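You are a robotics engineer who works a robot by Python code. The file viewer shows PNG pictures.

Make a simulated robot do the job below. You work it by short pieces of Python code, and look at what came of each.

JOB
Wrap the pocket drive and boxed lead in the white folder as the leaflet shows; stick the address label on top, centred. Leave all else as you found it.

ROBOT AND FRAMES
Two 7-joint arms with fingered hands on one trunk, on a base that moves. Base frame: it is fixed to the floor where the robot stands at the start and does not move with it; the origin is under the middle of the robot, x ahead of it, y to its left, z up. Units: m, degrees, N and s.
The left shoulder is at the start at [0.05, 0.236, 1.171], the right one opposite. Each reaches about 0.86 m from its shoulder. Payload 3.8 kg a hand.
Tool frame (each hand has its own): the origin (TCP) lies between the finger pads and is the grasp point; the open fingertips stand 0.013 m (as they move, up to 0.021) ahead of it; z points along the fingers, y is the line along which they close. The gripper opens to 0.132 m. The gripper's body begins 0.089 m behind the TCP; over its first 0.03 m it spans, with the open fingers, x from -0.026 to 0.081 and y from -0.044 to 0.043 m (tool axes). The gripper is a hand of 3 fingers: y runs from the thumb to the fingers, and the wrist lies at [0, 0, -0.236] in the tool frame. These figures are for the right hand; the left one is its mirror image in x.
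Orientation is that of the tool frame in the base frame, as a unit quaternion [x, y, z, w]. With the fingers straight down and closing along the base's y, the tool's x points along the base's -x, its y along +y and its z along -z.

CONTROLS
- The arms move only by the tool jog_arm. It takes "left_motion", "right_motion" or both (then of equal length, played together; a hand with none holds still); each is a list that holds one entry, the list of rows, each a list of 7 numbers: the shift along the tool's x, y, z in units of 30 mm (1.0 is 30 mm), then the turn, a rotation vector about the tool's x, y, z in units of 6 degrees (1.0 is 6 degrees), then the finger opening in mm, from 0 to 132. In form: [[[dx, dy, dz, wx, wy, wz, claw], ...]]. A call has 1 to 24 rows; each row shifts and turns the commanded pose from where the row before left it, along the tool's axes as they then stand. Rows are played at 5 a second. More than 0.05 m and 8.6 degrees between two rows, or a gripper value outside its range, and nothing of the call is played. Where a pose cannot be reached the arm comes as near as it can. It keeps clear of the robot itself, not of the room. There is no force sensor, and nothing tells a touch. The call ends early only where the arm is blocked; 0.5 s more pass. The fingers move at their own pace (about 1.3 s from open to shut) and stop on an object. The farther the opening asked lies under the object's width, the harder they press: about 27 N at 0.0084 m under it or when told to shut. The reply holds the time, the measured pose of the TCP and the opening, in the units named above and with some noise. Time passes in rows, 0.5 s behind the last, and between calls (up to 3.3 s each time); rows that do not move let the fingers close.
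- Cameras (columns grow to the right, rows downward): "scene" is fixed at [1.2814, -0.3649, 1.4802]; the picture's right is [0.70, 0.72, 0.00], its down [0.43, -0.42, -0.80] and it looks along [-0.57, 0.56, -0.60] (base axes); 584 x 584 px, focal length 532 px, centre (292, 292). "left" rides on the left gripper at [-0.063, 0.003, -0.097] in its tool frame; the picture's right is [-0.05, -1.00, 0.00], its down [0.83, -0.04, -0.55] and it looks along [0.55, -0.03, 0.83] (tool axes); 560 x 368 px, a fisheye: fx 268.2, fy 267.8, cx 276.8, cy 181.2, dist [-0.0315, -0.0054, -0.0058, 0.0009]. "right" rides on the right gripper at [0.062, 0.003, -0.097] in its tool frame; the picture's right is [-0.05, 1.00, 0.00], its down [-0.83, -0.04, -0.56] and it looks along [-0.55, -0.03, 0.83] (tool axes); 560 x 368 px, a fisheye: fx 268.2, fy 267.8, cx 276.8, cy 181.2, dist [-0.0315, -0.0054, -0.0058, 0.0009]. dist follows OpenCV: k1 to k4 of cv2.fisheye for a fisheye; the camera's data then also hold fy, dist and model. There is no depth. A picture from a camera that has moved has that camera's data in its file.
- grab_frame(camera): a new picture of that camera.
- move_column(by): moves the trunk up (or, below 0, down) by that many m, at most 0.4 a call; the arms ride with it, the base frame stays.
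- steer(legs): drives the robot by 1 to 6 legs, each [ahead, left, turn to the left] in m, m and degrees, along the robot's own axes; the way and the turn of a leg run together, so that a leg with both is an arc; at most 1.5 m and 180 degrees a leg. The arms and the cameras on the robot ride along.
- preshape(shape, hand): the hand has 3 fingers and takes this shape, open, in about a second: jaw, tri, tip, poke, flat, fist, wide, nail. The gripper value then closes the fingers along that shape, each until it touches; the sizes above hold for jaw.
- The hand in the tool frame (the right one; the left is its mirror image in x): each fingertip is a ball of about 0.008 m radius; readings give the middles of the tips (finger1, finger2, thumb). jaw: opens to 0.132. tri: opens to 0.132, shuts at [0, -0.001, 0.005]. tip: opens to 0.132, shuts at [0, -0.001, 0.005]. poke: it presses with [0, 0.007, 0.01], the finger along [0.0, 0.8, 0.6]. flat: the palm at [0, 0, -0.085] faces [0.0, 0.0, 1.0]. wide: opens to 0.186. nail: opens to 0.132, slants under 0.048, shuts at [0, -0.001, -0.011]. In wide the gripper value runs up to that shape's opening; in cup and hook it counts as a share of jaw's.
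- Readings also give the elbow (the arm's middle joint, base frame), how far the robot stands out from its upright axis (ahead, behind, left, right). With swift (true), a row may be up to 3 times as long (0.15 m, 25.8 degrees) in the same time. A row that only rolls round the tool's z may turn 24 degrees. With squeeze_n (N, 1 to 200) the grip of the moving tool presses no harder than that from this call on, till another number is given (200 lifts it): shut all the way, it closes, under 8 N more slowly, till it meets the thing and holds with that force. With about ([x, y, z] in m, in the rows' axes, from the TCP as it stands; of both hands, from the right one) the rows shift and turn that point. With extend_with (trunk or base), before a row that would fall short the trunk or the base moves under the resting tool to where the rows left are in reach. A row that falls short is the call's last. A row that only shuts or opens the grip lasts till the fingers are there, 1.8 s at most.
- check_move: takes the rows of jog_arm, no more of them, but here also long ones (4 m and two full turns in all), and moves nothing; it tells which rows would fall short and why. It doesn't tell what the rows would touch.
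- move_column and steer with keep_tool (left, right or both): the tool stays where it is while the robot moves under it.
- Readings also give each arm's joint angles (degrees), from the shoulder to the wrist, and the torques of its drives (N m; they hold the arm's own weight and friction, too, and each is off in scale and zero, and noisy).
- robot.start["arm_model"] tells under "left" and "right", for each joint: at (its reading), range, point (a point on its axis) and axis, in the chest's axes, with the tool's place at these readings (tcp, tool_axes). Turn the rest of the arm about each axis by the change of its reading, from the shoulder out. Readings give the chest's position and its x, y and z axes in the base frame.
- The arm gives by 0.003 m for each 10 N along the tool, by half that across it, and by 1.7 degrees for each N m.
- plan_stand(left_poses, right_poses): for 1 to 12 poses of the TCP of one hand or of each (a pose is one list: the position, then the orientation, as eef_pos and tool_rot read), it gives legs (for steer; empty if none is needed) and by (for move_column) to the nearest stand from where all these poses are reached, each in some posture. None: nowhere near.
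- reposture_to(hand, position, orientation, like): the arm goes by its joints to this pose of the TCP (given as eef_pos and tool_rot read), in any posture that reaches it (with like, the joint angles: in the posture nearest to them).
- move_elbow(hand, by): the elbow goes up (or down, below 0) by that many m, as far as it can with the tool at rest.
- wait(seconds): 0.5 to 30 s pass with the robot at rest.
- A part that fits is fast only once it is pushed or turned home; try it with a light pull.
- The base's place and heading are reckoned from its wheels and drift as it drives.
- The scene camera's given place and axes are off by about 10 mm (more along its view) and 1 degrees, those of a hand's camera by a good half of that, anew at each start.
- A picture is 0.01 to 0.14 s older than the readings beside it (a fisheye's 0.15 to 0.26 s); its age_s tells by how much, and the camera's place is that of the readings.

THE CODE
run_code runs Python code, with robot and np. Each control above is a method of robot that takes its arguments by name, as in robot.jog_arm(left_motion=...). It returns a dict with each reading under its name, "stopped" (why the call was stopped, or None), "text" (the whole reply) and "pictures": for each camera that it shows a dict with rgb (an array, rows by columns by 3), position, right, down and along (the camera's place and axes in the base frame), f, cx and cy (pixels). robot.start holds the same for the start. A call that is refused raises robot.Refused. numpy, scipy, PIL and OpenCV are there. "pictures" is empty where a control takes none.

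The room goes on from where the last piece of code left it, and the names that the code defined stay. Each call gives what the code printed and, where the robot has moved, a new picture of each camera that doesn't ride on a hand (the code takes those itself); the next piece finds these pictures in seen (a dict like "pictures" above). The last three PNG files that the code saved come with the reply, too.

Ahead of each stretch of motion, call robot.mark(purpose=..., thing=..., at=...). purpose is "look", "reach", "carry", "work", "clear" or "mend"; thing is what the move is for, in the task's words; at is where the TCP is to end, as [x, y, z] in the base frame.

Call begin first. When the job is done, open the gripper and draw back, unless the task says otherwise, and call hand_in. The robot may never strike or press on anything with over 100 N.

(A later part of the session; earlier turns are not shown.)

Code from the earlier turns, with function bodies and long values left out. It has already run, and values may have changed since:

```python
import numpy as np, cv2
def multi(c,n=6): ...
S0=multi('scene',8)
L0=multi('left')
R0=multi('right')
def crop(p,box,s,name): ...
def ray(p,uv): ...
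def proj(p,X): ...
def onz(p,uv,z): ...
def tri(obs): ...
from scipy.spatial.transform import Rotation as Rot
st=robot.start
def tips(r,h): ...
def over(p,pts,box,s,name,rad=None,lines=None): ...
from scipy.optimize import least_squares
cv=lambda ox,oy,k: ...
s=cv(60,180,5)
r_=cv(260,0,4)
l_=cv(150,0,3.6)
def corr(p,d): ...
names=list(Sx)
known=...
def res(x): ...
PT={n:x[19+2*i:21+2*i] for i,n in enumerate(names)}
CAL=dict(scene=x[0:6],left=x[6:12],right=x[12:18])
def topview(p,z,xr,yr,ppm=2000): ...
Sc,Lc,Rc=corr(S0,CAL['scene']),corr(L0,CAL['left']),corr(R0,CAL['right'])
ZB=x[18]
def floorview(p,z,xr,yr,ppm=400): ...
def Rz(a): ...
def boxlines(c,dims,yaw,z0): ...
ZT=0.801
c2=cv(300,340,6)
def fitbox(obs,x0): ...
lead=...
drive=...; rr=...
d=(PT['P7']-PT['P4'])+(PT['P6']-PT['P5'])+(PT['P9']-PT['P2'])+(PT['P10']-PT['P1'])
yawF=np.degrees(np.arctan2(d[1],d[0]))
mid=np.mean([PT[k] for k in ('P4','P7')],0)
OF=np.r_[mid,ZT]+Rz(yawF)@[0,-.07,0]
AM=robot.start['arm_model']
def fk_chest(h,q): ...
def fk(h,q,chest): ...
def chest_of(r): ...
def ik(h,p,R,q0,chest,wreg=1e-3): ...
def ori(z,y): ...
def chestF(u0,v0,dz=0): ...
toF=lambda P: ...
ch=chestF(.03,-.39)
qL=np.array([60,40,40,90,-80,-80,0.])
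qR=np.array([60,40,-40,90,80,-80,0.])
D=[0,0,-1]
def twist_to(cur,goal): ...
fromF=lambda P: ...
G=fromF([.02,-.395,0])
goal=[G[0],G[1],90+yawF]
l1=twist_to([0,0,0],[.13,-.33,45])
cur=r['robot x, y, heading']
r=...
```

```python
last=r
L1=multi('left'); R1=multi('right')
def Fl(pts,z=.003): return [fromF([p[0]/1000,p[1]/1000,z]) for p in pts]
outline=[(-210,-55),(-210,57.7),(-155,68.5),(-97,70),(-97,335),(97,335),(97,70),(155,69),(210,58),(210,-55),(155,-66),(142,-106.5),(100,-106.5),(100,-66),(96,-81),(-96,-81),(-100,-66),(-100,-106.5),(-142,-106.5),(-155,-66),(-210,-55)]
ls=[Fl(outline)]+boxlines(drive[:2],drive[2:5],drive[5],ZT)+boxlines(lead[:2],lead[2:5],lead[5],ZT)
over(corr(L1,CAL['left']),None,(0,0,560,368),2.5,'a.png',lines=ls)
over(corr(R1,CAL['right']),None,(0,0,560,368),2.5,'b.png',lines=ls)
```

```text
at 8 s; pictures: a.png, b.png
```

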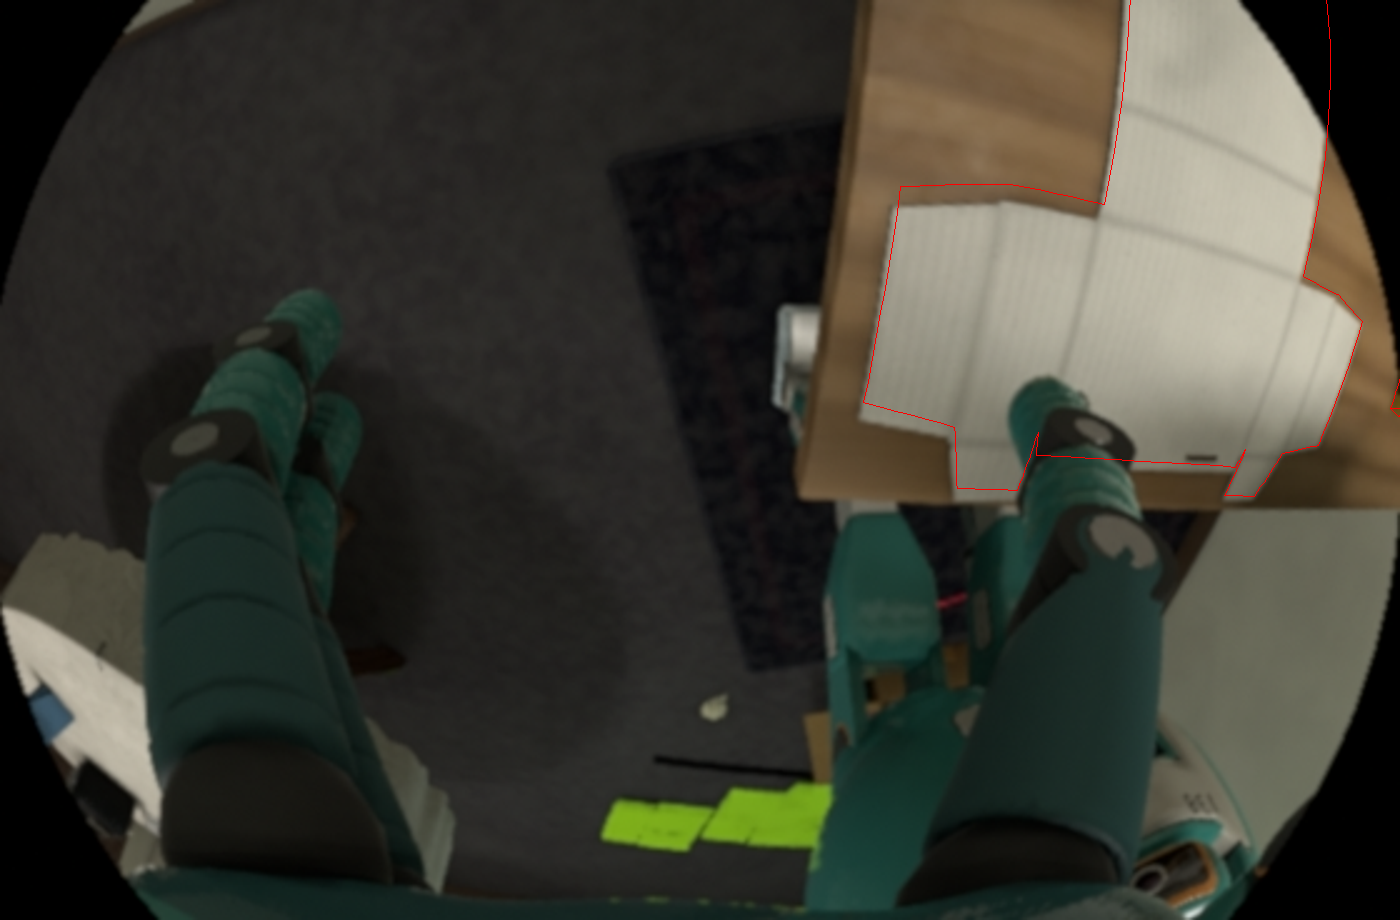

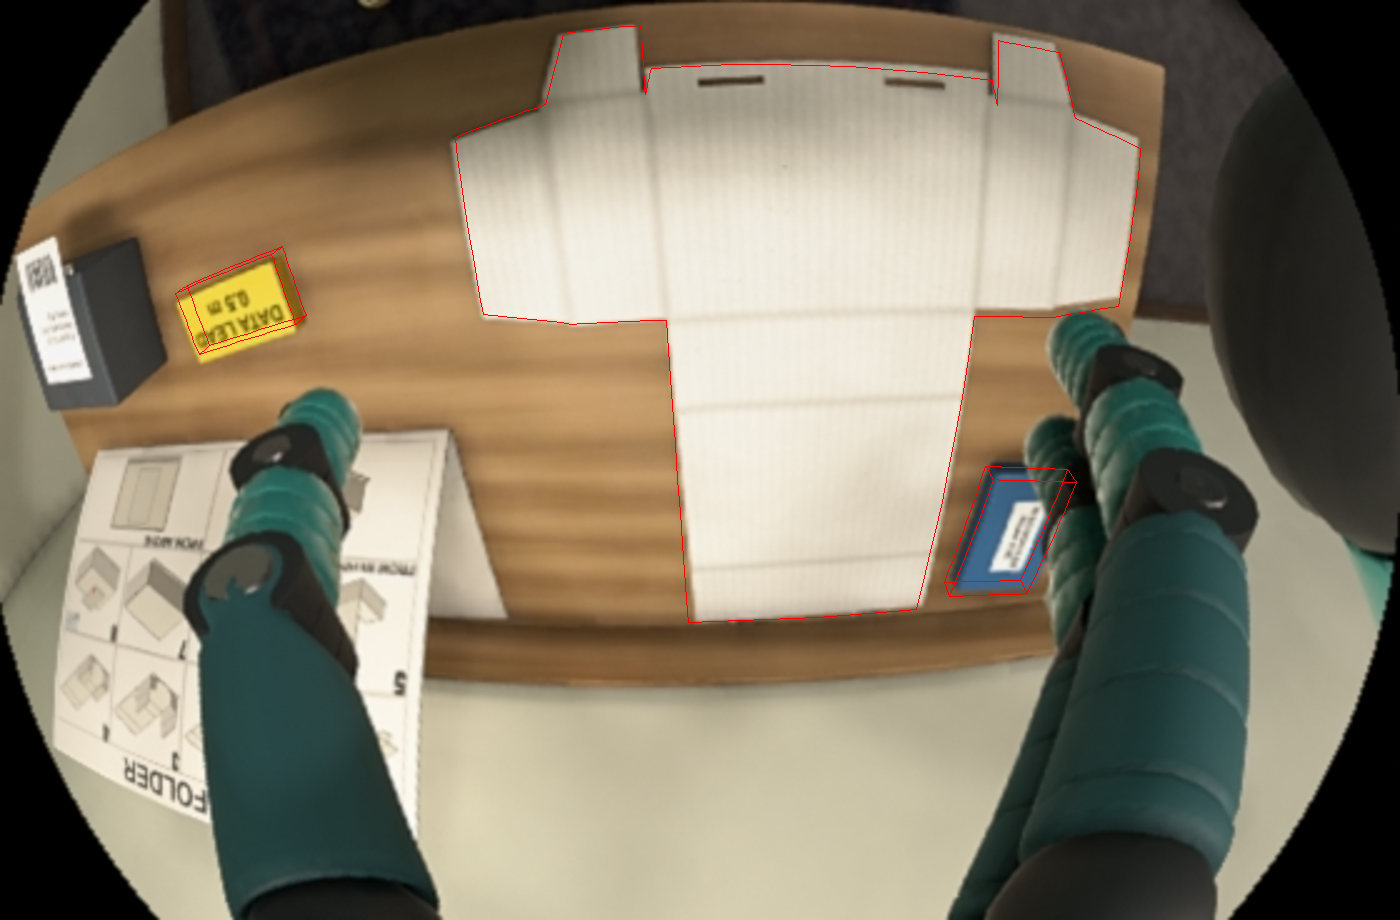

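```python
from scipy.ndimage import map_coordinates, gaussian_filter1d
def blank_segs(g):
    a,w,t,vb,vl,ve,vf,tb,tf,eo,ei,ev,le,wb=g
    half=[((t,tf),(t,tb)),((t,tb),(w,wb-.001)),((w,wb),(a,wb)),((a,vb),(a,le)),((w,ve),(t,tf)),((eo,ev),(w,ve)),((ei,ev),(eo,ev))]
    segs=[(np.array(p),np.array(q)) for p,q in half]+[(np.array([-q[0],q[1]]),np.array([-p[0],p[1]])) for p,q in half]
    segs+=[(np.array([-a,vl]),np.array([a,vl])),(np.array([.03,le]),np.array([-.03,le]))]
    return segs  # white is on the left of p->q
g0=np.array([97,155,210,70,-81,-66,-66,58,-55,142,100,-106.5,335,69.5])/1000
def place(P2,pose,z): 
    P2=np.atleast_2d(P2); return np.c_[P2@Rz(pose[2])[:2,:2].T+pose[:2],np.full(len(P2),z)]
def find_edge(p,A,B,inside,rng=5,chan=2,thr=12,step=6,sign=1):
    """points on the image edge near the 3D segment A-B; inside = 3D direction toward the bright side"""
    img=p['rgb'][...,chan].astype(float) if isinstance(chan,int) else p['rgb'].astype(float)@chan
    n=max(3,int(np.linalg.norm(proj(p,A)-proj(p,B))/step)); out=[]
    for f in np.linspace(.12,.88,n):
        X=A+(B-A)*f; uv=proj(p,X)[0]; tn=proj(p,X+(B-A)*.01)[0]-uv; tn/=np.linalg.norm(tn); nn=np.array([-tn[1],tn[0]])
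        if nn@(proj(p,X+inside*.002)[0]-uv)<0: nn=-nn
        if not(rng+2<uv[0]<img.shape[1]-rng-3 and rng+2<uv[1]<img.shape[0]-rng-3): continue
        if p.get('model') and np.hypot(uv[0]-p['cx'],uv[1]-p['cy'])>268: continue
        ss=np.arange(-rng,rng+.01,.25)
        pr=np.mean([map_coordinates(img,[uv[1]+ss*nn[1]+k*tn[1],uv[0]+ss*nn[0]+k*tn[0]],order=1) for k in(-1.5,-.5,.5,1.5)],0)
        gr=sign*gaussian_filter1d(pr,3,order=1)*4; i=np.argmax(gr)
        if gr[i]>thr and 1<i<len(ss)-2:
            d=.5*(gr[i-1]-gr[i+1])/(gr[i-1]-2*gr[i]+gr[i+1]); out.append((f,uv+nn*(ss[i]+d*.25),nn))
    return out
def edges_blank(p,g,pose,z,rng,only=None):
    E=[]
    for k,(a,b) in enumerate(blank_segs(g)):
        if only is not None and k not in only: continue
        A,B=place([a,b],pose,z); d=(B-A)/np.linalg.norm(B-A)
        E+=[(k,)+e for e in find_edge(p,A,B,np.array([-d[1],d[0],0]),rng)]
    return E
def res_blank(p,E,g,pose,z):
    if not E: return np.zeros(0)
    sg=blank_segs(g); P=place([sg[k][0]+(sg[k][1]-sg[k][0])*f for k,f,_,_ in E],pose,z)
    return np.sum((proj(p,P)-np.array([e[1+1] for e in E]))*np.array([e[3] for e in E]),1)
views=[(S0,0,0),(L0,1,0),(R0,2,0),(L1,1,1),(R1,2,1)]
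def unpack(x): return x[:18].reshape(3,6),x[18],x[19:25].reshape(2,3),x[25:39]
x=np.r_[CAL['scene'],CAL['left'],CAL['right'],ZB,OF[:2],yawF,OF[0]+.001,OF[1]-.003,yawF+.9,g0]
def calprior(c): return np.r_[c[0,:3]/.012,c[0,3:]/.017,c[1,:3]/.005,c[1,3:]/.01,c[2,:3]/.005,c[2,3:]/.01]
for rng in (6,3,2.5):
    c,z,ps,g=unpack(x); EE=[edges_blank(corr(p,c[i]),g,ps[j],z,rng) for p,i,j in views]
    def f(x):
        c,z,ps,g=unpack(x); o=[res_blank(corr(p,c[i]),E,g,ps[j],z)/.6 for (p,i,j),E in zip(views,EE)]
        cs=[corr(S0,c[0]),corr(L0,c[1]),corr(R0,c[2])]
        o+=[(proj(cs[i],X)[0]-uv)/(1. if i==0 else 2.) for i,X,uv in known]
        return np.concatenate(o+[calprior(c),(g-g0)/.002,[(g[3]-.07)/1e-4]])
    so=least_squares(f,x,loss='soft_l1',x_scale=np.r_[np.full(19,.001),[.001,.001,.1]*2,np.full(14,.001)]); x=so.x
    c,z,ps,g=unpack(x); print([len(E) for E in EE],[round(float(np.median(np.abs(res_blank(corr(p,c[i]),E,g,ps[j],z)))),2) for (p,i,j),E in zip(views,EE)])
print(c,z,ps,g*1000,sep='\n')
XB=x.copy()
```

```text
[93, 74, 99, 81, 135] [0.05, 0.35, 0.29, 0.26, 0.19]
[94, 75, 98, 83, 134] [0.05, 0.35, 0.24, 0.26, 0.18]
[94, 75, 96, 84, 134] [0.05, 0.35, 0.24, 0.26, 0.18]
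[[ 0.0073  0.0047  0.0114 -0.0083 -0.004   0.0073]
 [ 0.0016  0.0088 -0.0016  0.0087  0.0029 -0.0057]
 [-0.0004  0.0044  0.0026 -0.0016  0.0003 -0.0093]]
0.8037939382621837
[[0.5077 0.0767 5.8553]
 [0.5075 0.0717 7.1267]]
[  96.7881  156.4302  211.0869   70.      -81.307   -63.9437  -66.       57.6513  -54.9304  142.2659   99.9989 -106.8109  334.9389   69.0012]
at 8 s; pictures: none, as the robot has not moved
```

```python
from scipy.interpolate import CubicHermiteSpline, PchipInterpolator
c,z,ps,g=unpack(XB); CAL=dict(scene=c[0],left=c[1],right=c[2]); GB=g.copy()
ZT=0.8015
OF=np.r_[ps[1][:2],ZT]; yawF=ps[1][2]; RF=Rz(yawF)
OF0=np.r_[ps[0][:2],ZT]; RF0=Rz(ps[0][2])
toF=lambda P:(np.array(P)-OF)@RF
fromF=lambda P:OF+np.array(P)@RF.T
def camF(p,name):
    q=corr(p,CAL[name]); O,R=(OF0,RF0) if name=='scene' else (OF,RF)
    q['position']=(q['position']-O)@R
    for k in('right','down','along'): q[k]=q[k]@R
    return q
def shot(name,n=4): return camF(multi(name,n),name)
def meas(h,r=None):
    r=r or last; return toF(r[h+'_eef_pos']),RF.T@Rot.from_quat(r[h+'_tool_rot']).as_matrix()
def tipsF(h,r=None): return toF(tips(r or last,h))
CMD={h:[*meas(h),132.] for h in('left','right')}
def traj(h,keys,start=None):
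    """keys: (row, pos, R, claw); None keeps the value before. Smooth, starts and ends at rest."""
    p0,R0_,c0=start or CMD[h]; T=[0];P=[np.array(p0)];Rs=[R0_];C=[c0]
    for t,p,R,cl in keys:
        T.append(t);P.append(P[-1] if p is None else np.array(p,float));Rs.append(Rs[-1] if R is None else R);C.append(C[-1] if cl is None else cl)
    Q=[Rot.from_matrix(R).as_quat() for R in Rs]
    for i in range(1,len(Q)):
        if Q[i]@Q[i-1]<0: Q[i]=-Q[i]
    Y=np.c_[P,Q,C]; d=PchipInterpolator(T,Y).derivative()(T); d[0]*=.3; d[-1]*=.15
    Y=CubicHermiteSpline(T,Y,d)(np.arange(1,T[-1]+1))
    return [(y[:3],Rot.from_quat(y[3:7]).as_matrix(),float(np.clip(y[7],0,132))) for y in Y]
def rows_of(h,tr,start=None):
    p,R,_=start or CMD[h]; out=[]
    for q,S,cl in tr:
        out.append([*map(float,R.T@(q-p)/.03),*map(float,np.degrees(Rot.from_matrix(R.T@S).as_rotvec())/6),round(cl,2)]); p,R=q,S
    return out
def lim(rows): a=np.array(rows); return round(np.linalg.norm(a[:,:3],axis=1).max()*30,1),round(np.linalg.norm(a[:,3:6],axis=1).max()*6,1)
def status(hs=('left','right')):
    for h in hs:
        p,R=meas(h); print(h,'TCP',np.round(p*1000,1),'err',np.round((p-CMD[h][0])*1000,1),np.round(np.degrees(Rot.from_matrix(R@CMD[h][1].T).as_rotvec()),1),'gap',last[h+'_finger_gap'],'q',last[h+'_joint angles'],'elb',np.round(toF(last[h+'_elbow'])*1000))
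        print('    tips',np.round(tipsF(h)*1000,1).tolist(),'tq',last[h+'_joint torques'])
def play(left=None,right=None,quiet=False,**kw):
    global last
    trs={h:list(t) for h,t in(('left',left),('right',right)) if t is not None}; n=max(map(len,trs.values()))
    for h in trs: trs[h]+=[trs[h][-1]]*(n-len(trs[h]))
    for i in range(0,n,24):
        a={h+'_motion':[rows_of(h,t[i:i+24])] for h,t in trs.items()}
        last=robot.jog_arm(**a,**kw)
        for h,t in trs.items(): CMD[h]=list(t[i:i+24][-1])
        if last['stopped']: print('STOPPED',last['stopped']); print(last['text']); break
    ex=[l for l in last['text'].split('\n') if not l.startswith(('left_','right_','time_s','trunk travel','robot x','stands out','chest '))]
    if ex: print(ex)
    if not quiet: print('t',last['time_s'],'chest',np.round(toF(last['chest position'])*1000)); status(trs)
    return last['stopped'] is None
def check(left=None,right=None,k=1):
    trs={h:list(t) for h,t in(('left',left),('right',right)) if t is not None}; n=max(map(len,trs.values()))
    for h in trs: trs[h]+=[trs[h][-1]]*(n-len(trs[h])); print(h,n,lim(rows_of(h,trs[h])))
    k=int(np.ceil(n/24))
    print(robot.check_move(**{h+'_motion':[rows_of(h,t[::-1][::k][::-1])] for h,t in trs.items()})['text'])
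def mark(purpose,thing,p): robot.mark(purpose=purpose,thing=thing,at=[round(float(v),4) for v in fromF(p)])
def RA(ax,a): return Rot.from_euler(ax,a,degrees=True).as_matrix()
S0F=camF(S0,'scene'); L0F=dict(corr(L0,CAL['left'])); R1F=camF(R1,'right'); L1F=camF(L1,'left')
def old(p,name):
    q=corr(p,CAL[name]); q['position']=(q['position']-OF0)@RF0
    for k in('right','down','along'): q[k]=q[k]@RF0
    return q
L0F=old(L0,'left'); R0F=old(R0,'right')
ZT_=ZT; ZT=0
lead,rr=fitbox([(S0F,1,0,c2(90,198)),(S0F,1,1,c2(423,358)),(S0F,1,2,c2(512,238)),(S0F,1,3,c2(185,87)),(S0F,0,0,c2(91,234)),(S0F,0,1,c2(421,391)),
 (R0F,1,0,r_(367,1123)),(R0F,1,1,r_(373,1208)),(R0F,1,2,r_(449,1195)),(R0F,1,3,r_(453,1110))],[.4,.02,.1,.05,.02,5]); print(lead,rr)
drive,rr=fitbox([(S0F,1,0,s(638,203)),(S0F,1,1,s(738,258)),(S0F,1,2,s(924,168)),(S0F,1,3,s(826,116)),(S0F,0,1,s(738,284)),(S0F,0,0,s(640,228)),(S0F,0,2,s(922,195)),
 (L0F,1,2,l_(301,532)),(L0F,1,1,l_(661,547)),(L0F,1,0,l_(632,730)),(L0F,1,3,l_(306,718)),(L0F,0,2,l_(312,512))],[-.16,.25,.075,.115,.02,-5]); print(drive,rr)
ZT=ZT_
Rd=Rz(drive[5])@RA('x',8)@ori(D,[-1,0,0]); Rl=Rz(lead[5])@ori(D,[-1,0,0])
tL=traj('left',[(14,[drive[0],drive[1]-.008,.075],Rd,104)])
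tR=traj('right',[(14,[lead[0],lead[1],.085],Rl,126)])
check(tL,tR)
Rp=Rz(-90)@RA('x',8)@ori(D,[-1,0,0])
t2=traj('left',[(14,[drive[0],drive[1]-.008,.075],Rd,104),(18,[drive[0],drive[1],.015],None,None),(22,[drive[0],drive[1],.06],None,None),(40,[0,.03,.06],Rp,None),(44,[0,.03,.017],Rp,None)])
check(t2)
```

```text
[0.3993 0.024  0.1052 0.0528 0.0138 5.6219] [-0.1 -0.1  0.3  0.1  0.3 -0.3  0.3  0.  -0.4 -0.4 -0.1  0.3  0.4  1.2 -0.  -0.3 -0.6 -1.2 -0.4 -0.2]
[-0.1595  0.2496  0.0753  0.1177  0.0175 -4.8657] [-0.3 -0.4 -1.2 -0.3 -0.7 -0.  -0.5  0.3 -0.4  0.9  0.2  0.8  0.1  0.7 -0.2  0.1 -0.2  0.  -0.8 -0.3  0.9  0.  -1.2 -0.6]
left 14 (np.float64(25.9), np.float64(0.9))
right 14 (np.float64(37.8), np.float64(0.7))
every row is in reach
left fingertips at the last pose, as now bent (base frame): [[0.246, 0.301, 0.874], [0.246, 0.277, 0.87], [0.395, 0.295, 0.873]]
right fingertips at the last pose, as now bent (base frame): [[0.832, 0.118, 0.882], [0.827, 0.141, 0.882], [0.975, 0.162, 0.883]]
left 44 (np.float64(24.2), np.float64(7.4))
left hand would fall short: row 13, 14, 15, 16, 17, 18, 19, 20, 21, 22 (row 13: the arm would meet the other arm; short by 0.014 m and 4.0 degrees; another posture of the arm reaches the last pose; with extend_with the robot looks for a place from which the rows are in reach)
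left fingertips at the last pose, as now bent (base frame): [[0.508, 0.176, 0.815], [0.484, 0.173, 0.812], [0.514, 0.026, 0.814]]
at 8 s; pictures: scene
```

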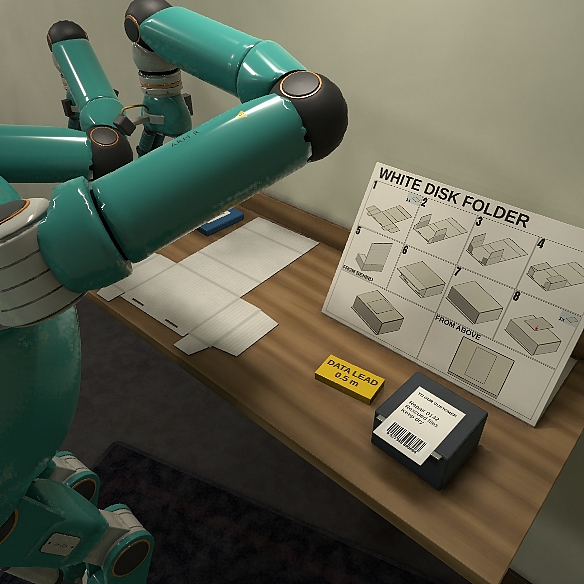

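```python
mark('reach','pocket drive and boxed lead',[drive[0],drive[1],.015])
play(tL,tR)
L2=shot('left'); R2=shot('right')
def bl(z=.0023,pose=(0,0,0)): return [place([a,b],np.array(pose),z) for a,b in blank_segs(GB)]
ls=bl()+boxlines(drive[:2],drive[2:5],drive[5],0)+boxlines(lead[:2],lead[2:5],lead[5],0)
over(L2,tipsF('left'),(0,0,560,368),2.5,'a.png',.008,lines=ls)
over(R2,tipsF('right'),(0,0,560,368),2.5,'b.png',.008,lines=ls)
print(last['left_fingertips'],last['right_fingertips'])
```

```text
["left joints allow a turn about the tool's z of: [230.0, -110.0]", "right joints allow a turn about the tool's z of: [230.0, -110.0]"]
t 11.1 chest [  11. -383.  356.]
left TCP [-157.9  239.6   75. ] err [ 1.6 -2.   0. ] [-0.1  0.1 -0.1] gap 0.1021 q [104.5, -17.2, 99.9, 67.4, -75.3, -83.0, 56.5] elb [-47. -69. 320.]
    tips [[-216.6, 257.7, 71.7], [-218.6, 234.2, 69.0], [-96.9, 235.5, 71.6]] tq [13.05, 6.93, -6.8, 0.72, 0.08, 0.21, -0.17]
right TCP [401.3  23.6  84.9] err [ 1.9 -0.4 -0.1] [ 0.2 -0.   0.2] gap 0.1276 q [74.0, 90.8, -69.1, 110.6, 92.7, -74.8, -59.1] elb [ 550. -226.  399.]
    tips [[332.2, 4.9, 78.9], [328.9, 28.3, 79.2], [473.1, 31.1, 80.8]] tq [7.44, 9.16, 4.44, -0.02, 0.06, 0.02, -0.08]
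[[-0.0124, 0.06, 0.0051], [0.0114, 0.0599, 0.0046], [-0.0008, -0.0612, 0.0034]] [[0.0117, 0.0706, 0.0059], [-0.0119, 0.0715, 0.0057], [-0.0002, -0.0722, 0.0041]]
at 11 s; pictures: scene, a.png, b.png
```

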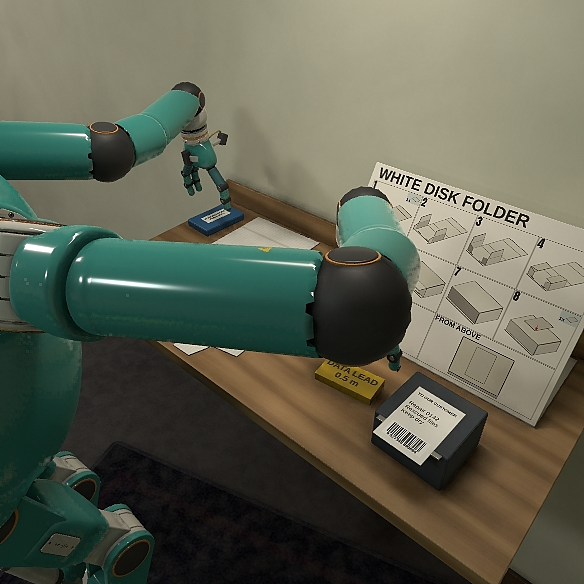

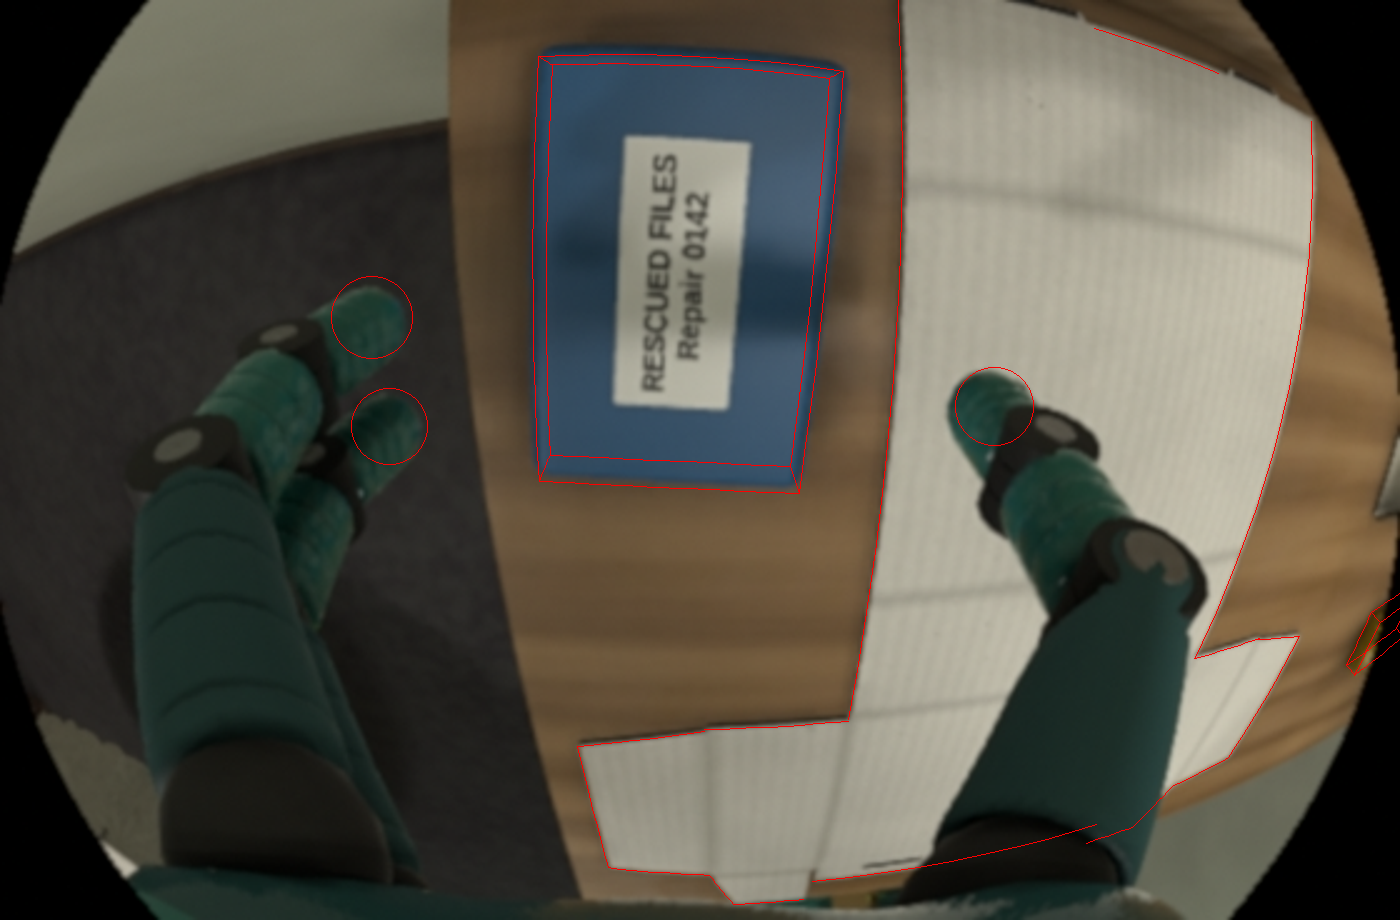

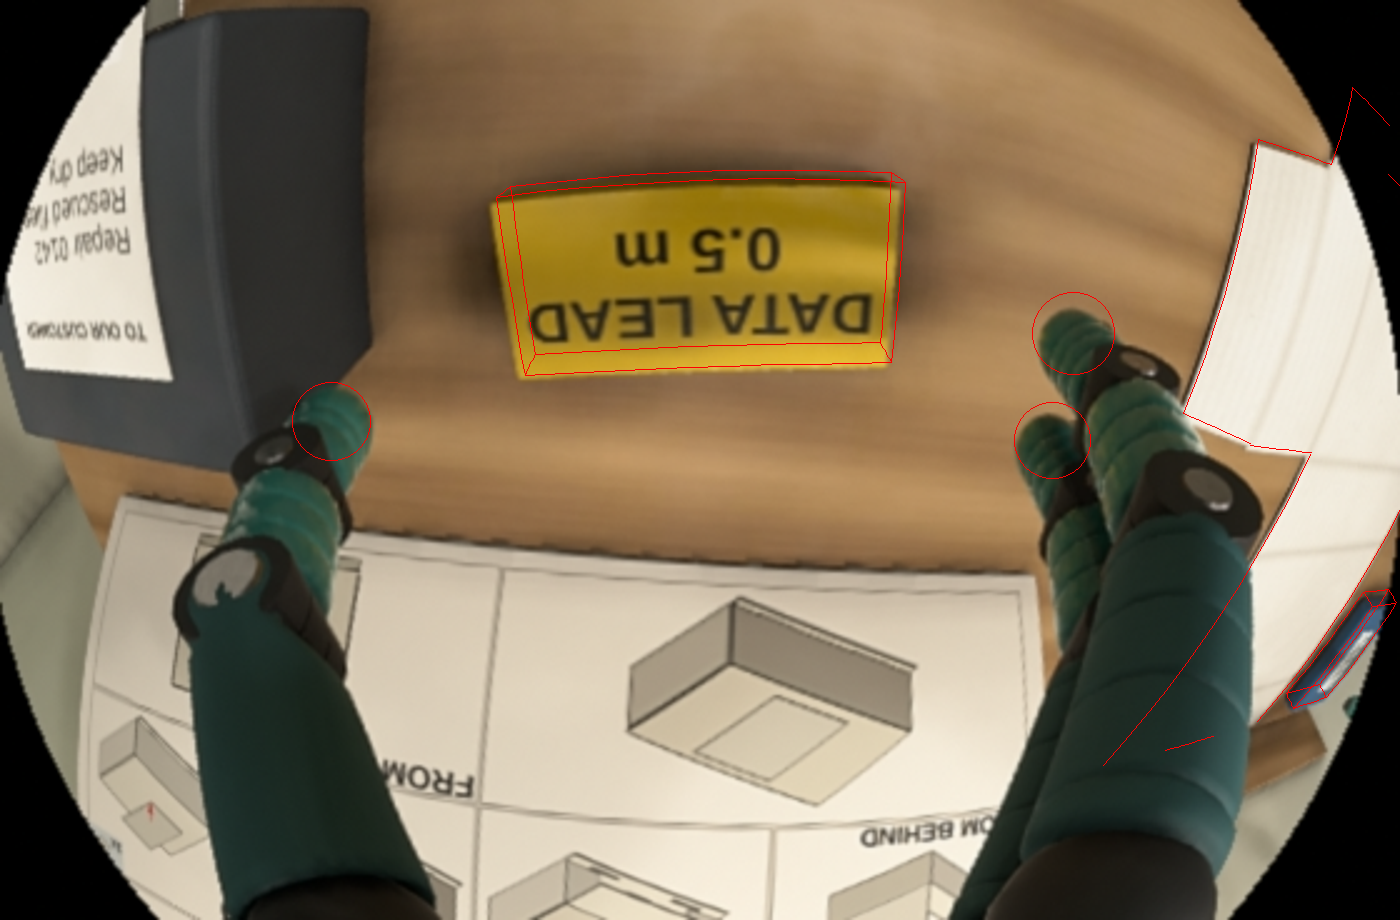

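```python
for i in range(5): print(robot.grab_frame(camera='left')['pictures']['left']['position'],robot.grab_frame(camera='right')['pictures']['right']['along'])
L2r=multi('left',8); R2r=multi('right',8)
views=[(S0,0,0),(L0,1,0),(R0,2,0),(L1,1,1),(R1,2,1),(L2r,1,1),(R2r,2,1)]
x=XB.copy()
for rng in (3,2.5):
    c,z,ps,g=unpack(x); EE=[edges_blank(corr(p,c[i]),g,ps[j],z,rng) for p,i,j in views]
    so=least_squares(f,x,loss='soft_l1',x_scale=np.r_[np.full(19,.001),[.001,.001,.1]*2,np.full(14,.001)]); x=so.x
    c,z,ps,g=unpack(x); print([len(E) for E in EE],[round(float(np.median(np.abs(res_blank(corr(p,c[i]),E,g,ps[j],z)))),2) for (p,i,j),E in zip(views,EE)])
print(c,z,ps,g*1000,sep='\n')
crop(L2r,(340,0,560,110),7,'a.png')
crop(R2r,(0,190,560,368),2.7,'b.png')
```

```text
[0.3158 0.3386 0.9822] [-0.094   0.5498 -0.83  ]
[0.3158 0.3386 0.9822] [-0.094   0.5498 -0.83  ]
[0.3158 0.3386 0.9822] [-0.094   0.5498 -0.83  ]
[0.3158 0.3386 0.9822] [-0.094   0.5498 -0.83  ]
[0.3158 0.3386 0.9822] [-0.094   0.5498 -0.83  ]
[94, 75, 98, 83, 134, 157, 45] [0.06, 0.28, 0.24, 0.42, 0.18, 0.13, 0.09]
[94, 76, 96, 84, 134, 157, 45] [0.06, 0.27, 0.26, 0.41, 0.18, 0.13, 0.09]
[[ 0.0103  0.0056  0.0088 -0.0078 -0.0062  0.0064]
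 [ 0.0003  0.0091 -0.0014  0.0088  0.0063 -0.0062]
 [-0.0001  0.0031  0.0013 -0.0063 -0.0021 -0.0121]]
0.8035577302899816
[[0.5082 0.0763 5.9655]
 [0.5085 0.0722 7.1946]]
[  97.1542  156.7054  211.8073   70.0001  -81.7552  -64.4341  -66.       57.7071  -55.0079  142.7018  100.0004 -107.2932  335.974    69.0819]
at 11 s; pictures: a.png, b.png
```

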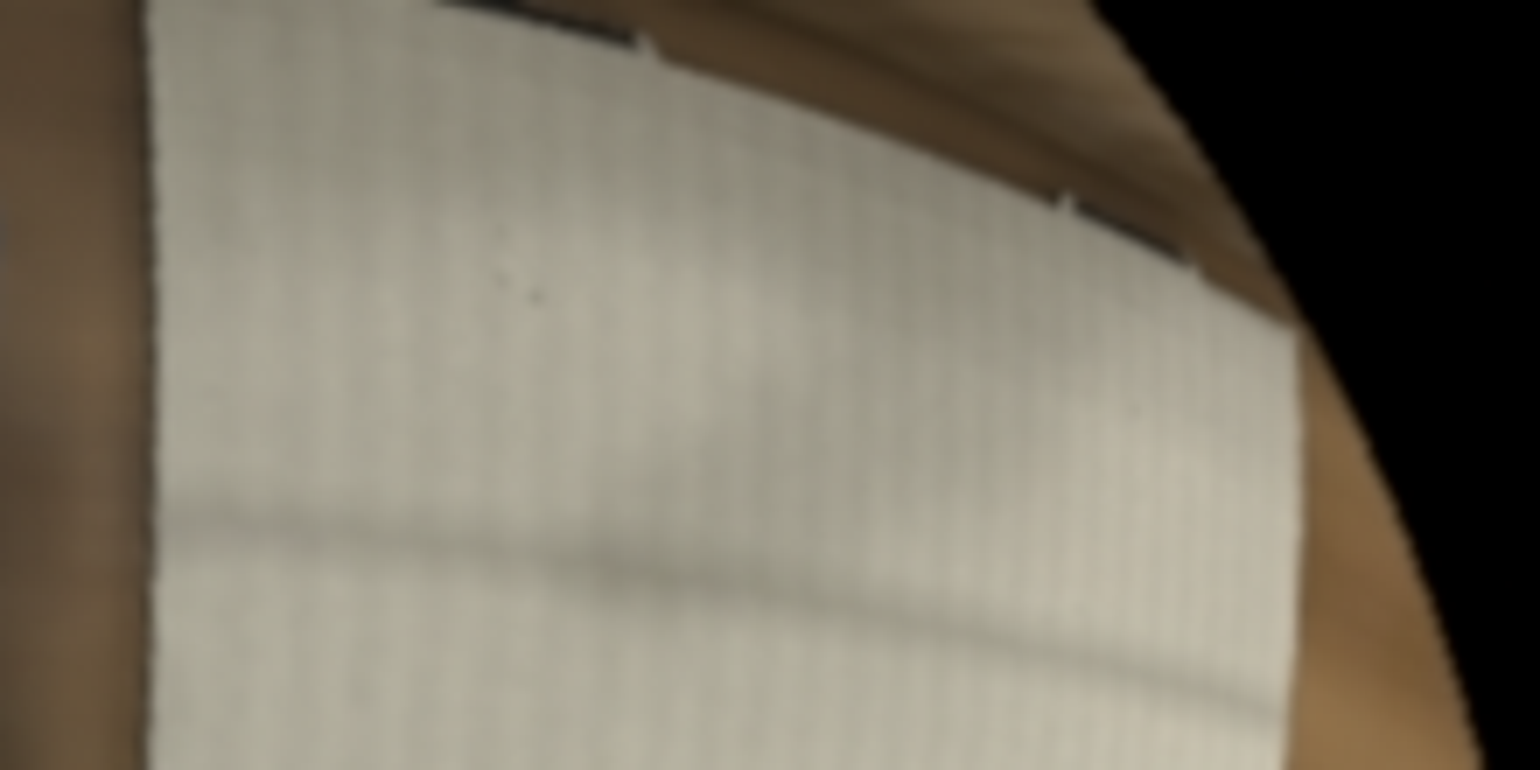

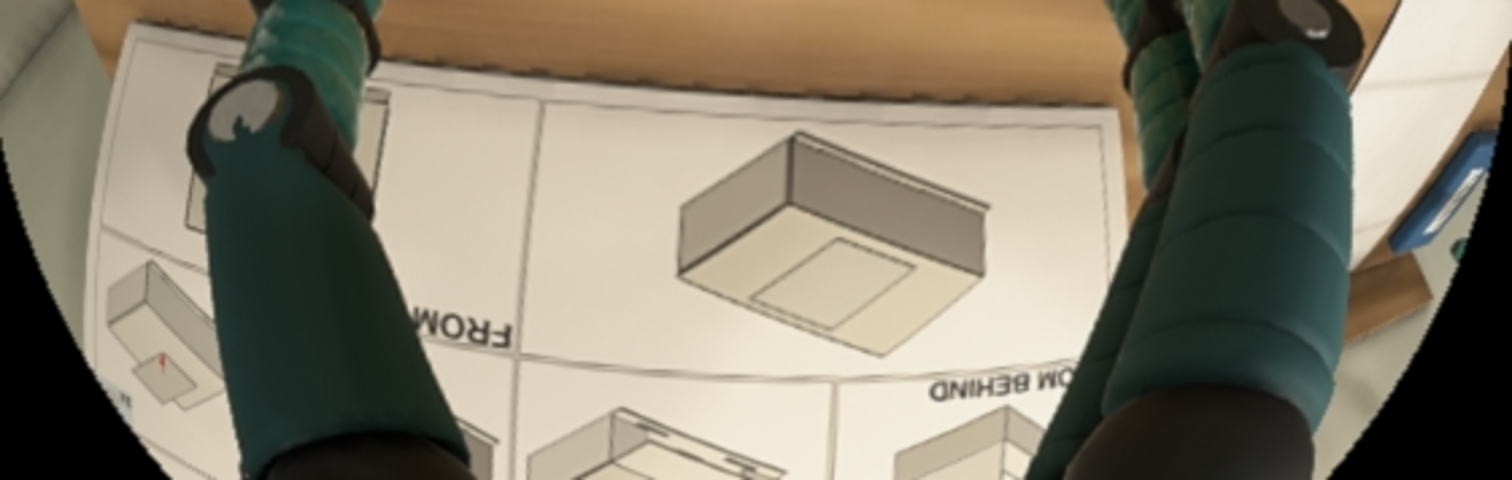

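```python
XB=x.copy(); c,z,ps,g=unpack(XB); CAL=dict(scene=c[0],left=c[1],right=c[2]); GB=g.copy()
ZT=0.8013
OF=np.r_[ps[1][:2],ZT]; yawF=ps[1][2]; RF=Rz(yawF); OF0=np.r_[ps[0][:2],ZT]; RF0=Rz(ps[0][2])
L2=camF(L2r,'left'); R2=camF(R2r,'right'); k=cv(0,0,2.5)
lc=np.array([onz(R2,k(*uv),.014) for uv in ((490,203),(901,184),(888,366),(519,380))]); print(lc,lc.mean(0))
dc=np.array([onz(L2,k(*uv),.014) for uv in ((537,44),(847,62),(802,490),(537,478))]); print(dc,dc.mean(0))
def sync(h):
    p,R=meas(h); CMD[h][0]=p; CMD[h][1]=R
sync('left'); sync('right')
pd=np.r_[dc.mean(0)[:2],.0148]; pl=np.r_[lc.mean(0)[:2],.0152]
tL=traj('left',[(4,pd+[0,-.002,.022],Rd,96),(7,pd,Rd,94)])
tR=traj('right',[(4,pl+[0,0,.025],Rl,124),(7,pl,Rl,122)])
mark('reach','pocket drive and boxed lead',pd)
if play(tL,tR):
    play(traj('left',[(1,None,None,60)]),traj('right',[(1,None,None,90)]),squeeze_n=12)
L3=shot('left'); R3=shot('right')
over(L3,tipsF('left'),(0,0,560,368),2,'a.png',.008); over(R3,tipsF('right'),(0,0,560,368),2,'b.png',.008)
```

```text
[[ 0.4558  0.0028  0.014 ]
 [ 0.35   -0.0085  0.014 ]
 [ 0.3445  0.0446  0.014 ]
 [ 0.4507  0.0557  0.014 ]] [0.4003 0.0237 0.014 ]
[[-0.1947  0.315   0.014 ]
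 [-0.1167  0.3077  0.014 ]
 [-0.127   0.1864  0.014 ]
 [-0.205   0.193   0.014 ]] [-0.1608  0.2505  0.014 ]
["left joints allow a turn about the tool's z of: [240.0, -110.0]", "right joints allow a turn about the tool's z of: [230.0, -110.0]"]
t 12.9 chest [  10. -383.  357.]
left TCP [-162.2  252.6   14.3] err [-1.4  2.1 -0.5] [ 0.   0.1 -0.2] gap 0.0939 q [98.1, -14.2, 99.6, 58.0, -73.2, -76.7, 60.4] elb [-69. -62. 290.]
    tips [[-214.2, 269.8, 10.4], [-218.2, 247.3, 7.1], [-106.8, 248.5, 10.9]] tq [12.41, 7.74, -6.43, 0.38, 0.01, 0.19, -0.05]
right TCP [400.   23.3  14.8] err [-0.3 -0.3 -0.4] [ 0.2 -0.   0.1] gap 0.1209 q [67.7, 85.7, -71.8, 107.5, 86.0, -67.9, -57.9] elb [ 544. -213.  367.]
    tips [[332.3, 4.8, 10.4], [330.3, 27.8, 9.7], [469.3, 30.8, 10.0]] tq [7.58, 9.65, 4.21, 0.2, 0.11, 0.08, -0.09]
["left joints allow a turn about the tool's z of: [240.0, -110.0]", "right joints allow a turn about the tool's z of: [230.0, -110.0]"]
t 14.1 chest [  10. -383.  357.]
left TCP [-161.3  252.3   15.1] err [-0.4  1.8  0.3] [ 0.3 -0.   0.3] gap 0.0741 q [98.1, -14.4, 99.7, 58.7, -72.9, -76.5, 60.4] elb [-70. -59. 286.]
    tips [[-204.1, 269.0, 10.8], [-205.9, 244.5, 8.6], [-115.5, 250.1, 10.5]] tq [12.71, 6.43, -5.88, 0.22, 0.25, -0.01, -0.14]
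right TCP [400.   23.3  15. ] err [-0.3 -0.3 -0.2] [ 0.2 -0.2  0.1] gap 0.1002 q [67.7, 85.7, -71.8, 107.5, 85.9, -67.9, -57.8] elb [ 544. -213.  367.]
    tips [[345.2, 5.8, 8.2], [342.5, 30.2, 9.1], [460.1, 29.3, 10.3]] tq [7.63, 9.64, 4.32, 0.19, 0.1, 0.08, -0.13]
at 14 s; pictures: scene, a.png, b.png
```

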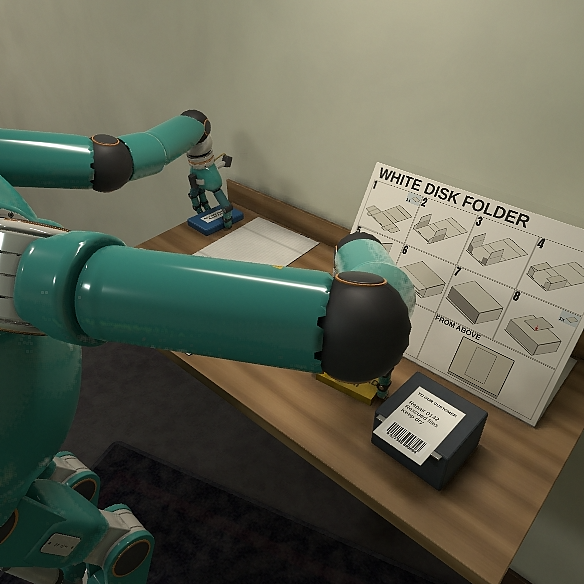

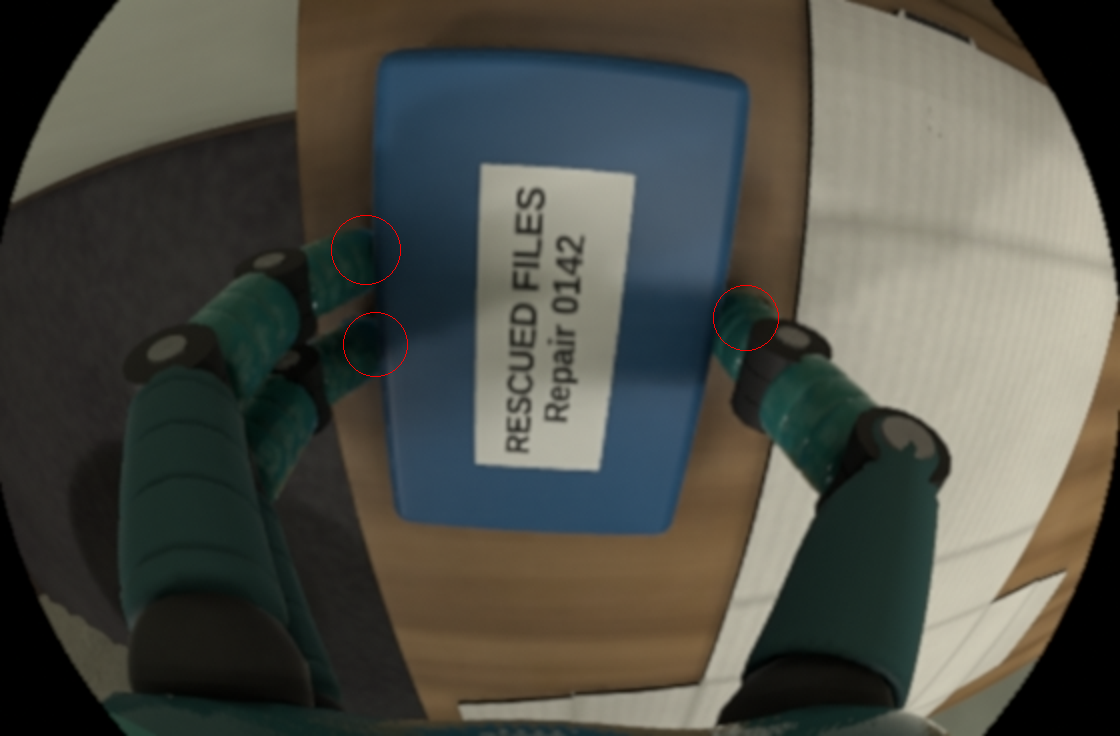

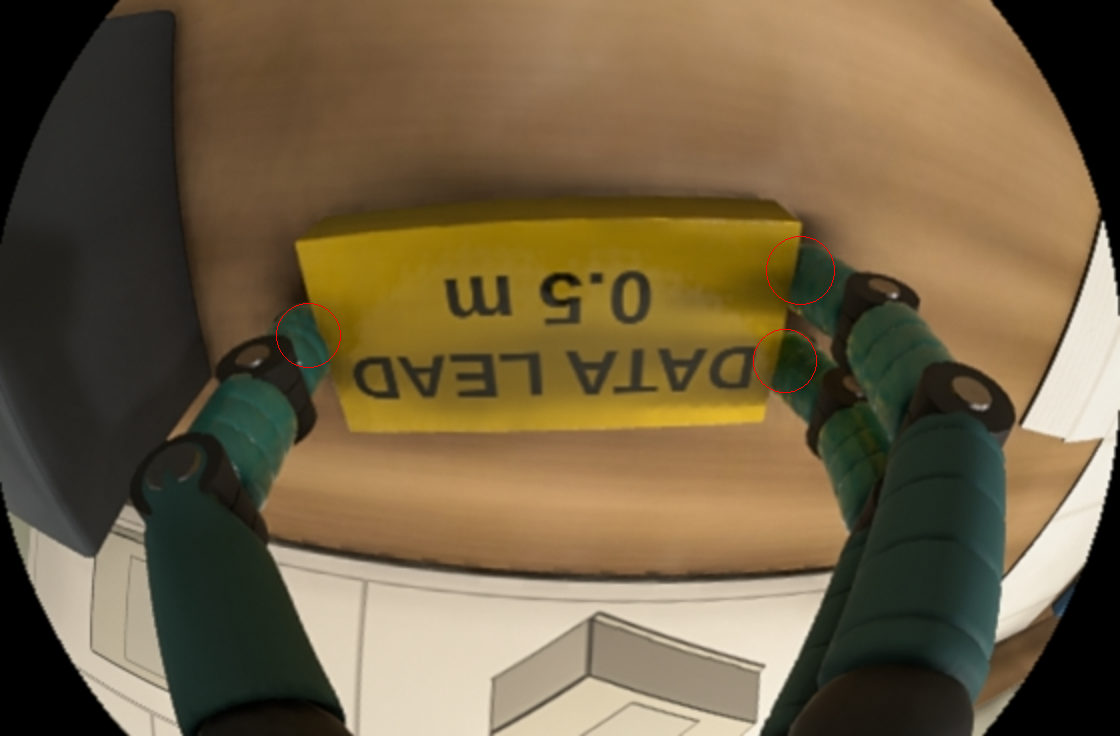

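```python
k2=cv(0,0,2)
def fitrect(p,c0,dims,yaw,z,chan,rng=4,thr=4):
    x=np.r_[c0[:2],dims,yaw]
    for it in range(3):
        L=boxlines(x[:2],[x[2],x[3],0],x[4],z)[0]; E=[]
        for i in range(4):
            d=L[i+1]-L[i]; d/=np.linalg.norm(d); E+=[(i,)+e for e in find_edge(p,L[i],L[i+1],np.array([-d[1],d[0],0]),rng,chan,thr)]
        def ff(x):
            L=boxlines(x[:2],[x[2],x[3],0],x[4],z)[0]
            P=np.array([L[i]+(L[i+1]-L[i])*f for i,f,_,_ in E]); return np.sum((proj(p,P)-np.array([e[2] for e in E]))*np.array([e[3] for e in E]),1)
        so=least_squares(ff,x,loss='soft_l1',f_scale=.5,x_scale=[.001]*4+[.1]); x=so.x
    return x,len(E),np.median(np.abs(so.fun))
dv=fitrect(L3,pd,[.078,.12],-5,.0155,np.array([-1,0,1.])); print(dv)
ld=fitrect(R3,pl,[.105,.053],6,.014,np.array([.5,.5,-1.])); print(ld)
print(fitrect(L2,pd,[.078,.12],-5,.0155,np.array([-1,0,1.])),fitrect(R2,pl,[.105,.053],6,.014,np.array([.5,.5,-1.])))
R1F=camF(R1,'right')
im=topview(R1F,.0022,(-.23,.23),(-.12,.36),3000); im.save('a.png')
a=np.array(im.convert('L')).astype(float)
from scipy.signal import find_peaks
def dips(pr,x0,sg):
    d=gaussian_filter1d(pr,25)-gaussian_filter1d(pr,4); i,_=find_peaks(d,height=2.5); return np.round(x0+sg*i/3,1),np.round(d[i])
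print('u',dips(a[int((360-40)*3):int((360+40)*3)].mean(0),-230,1))
print('v',dips(a[:,int((230-25)*3):int((230+25)*3)].mean(1),360,-1))
print('ear',dips(a[:,int((230+110)*3):int((230+135)*3)].mean(1),360,-1),dips(a[:,int((230-135)*3):int((230-110)*3)].mean(1),360,-1))
print('slot',dips(a[:,int((230+40)*3):int((230+60)*3)].mean(1),360,-1))
```

```text
(array([-0.1633,  0.2499,  0.0777,  0.1205, -5.2738]), 113, np.float64(0.07343234084146255))
(array([0.4014, 0.0244, 0.1065, 0.0532, 5.5532]), 107, np.float64(0.1054768295128643))
(array([-0.161 ,  0.2508,  0.0775,  0.1197, -5.5401]), 93, np.float64(0.0532673588821307)) (array([0.4004, 0.024 , 0.1062, 0.0527, 5.4423]), 73, np.float64(0.07568251451483898))
u (array([-214.3, -156. ,  -96.3,   97. ,  155.7,  214.3]), array([28., 10., 12., 10.,  9., 30.]))
v (array([344. , 275.3, 133.7,  71. , -84.3]), array([20., 10.,  9.,  9., 30.]))
ear (array([ 345.7,  299. ,  292. ,  247.7,  204. ,  168.3,  158.3,   98.7,   72.7,  -67.3, -110. ]), array([11.,  4.,  5.,  7.,  7.,  4.,  6.,  7., 26., 11., 27.])) (array([ 352. ,  221.3,  212. ,  191.7,  182.7,  116.3,   86.3,   72.3,  -67. , -115.3]), array([11.,  4.,  3.,  3.,  4.,  7.,  3., 36., 10., 27.]))
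slot (array([342.3, 275.7, 133.3,  71. , -49. , -70.7, -84.7]), array([35., 10.,  8.,  8.,  3., 59., 23.]))
at 14 s; pictures: a.png
```

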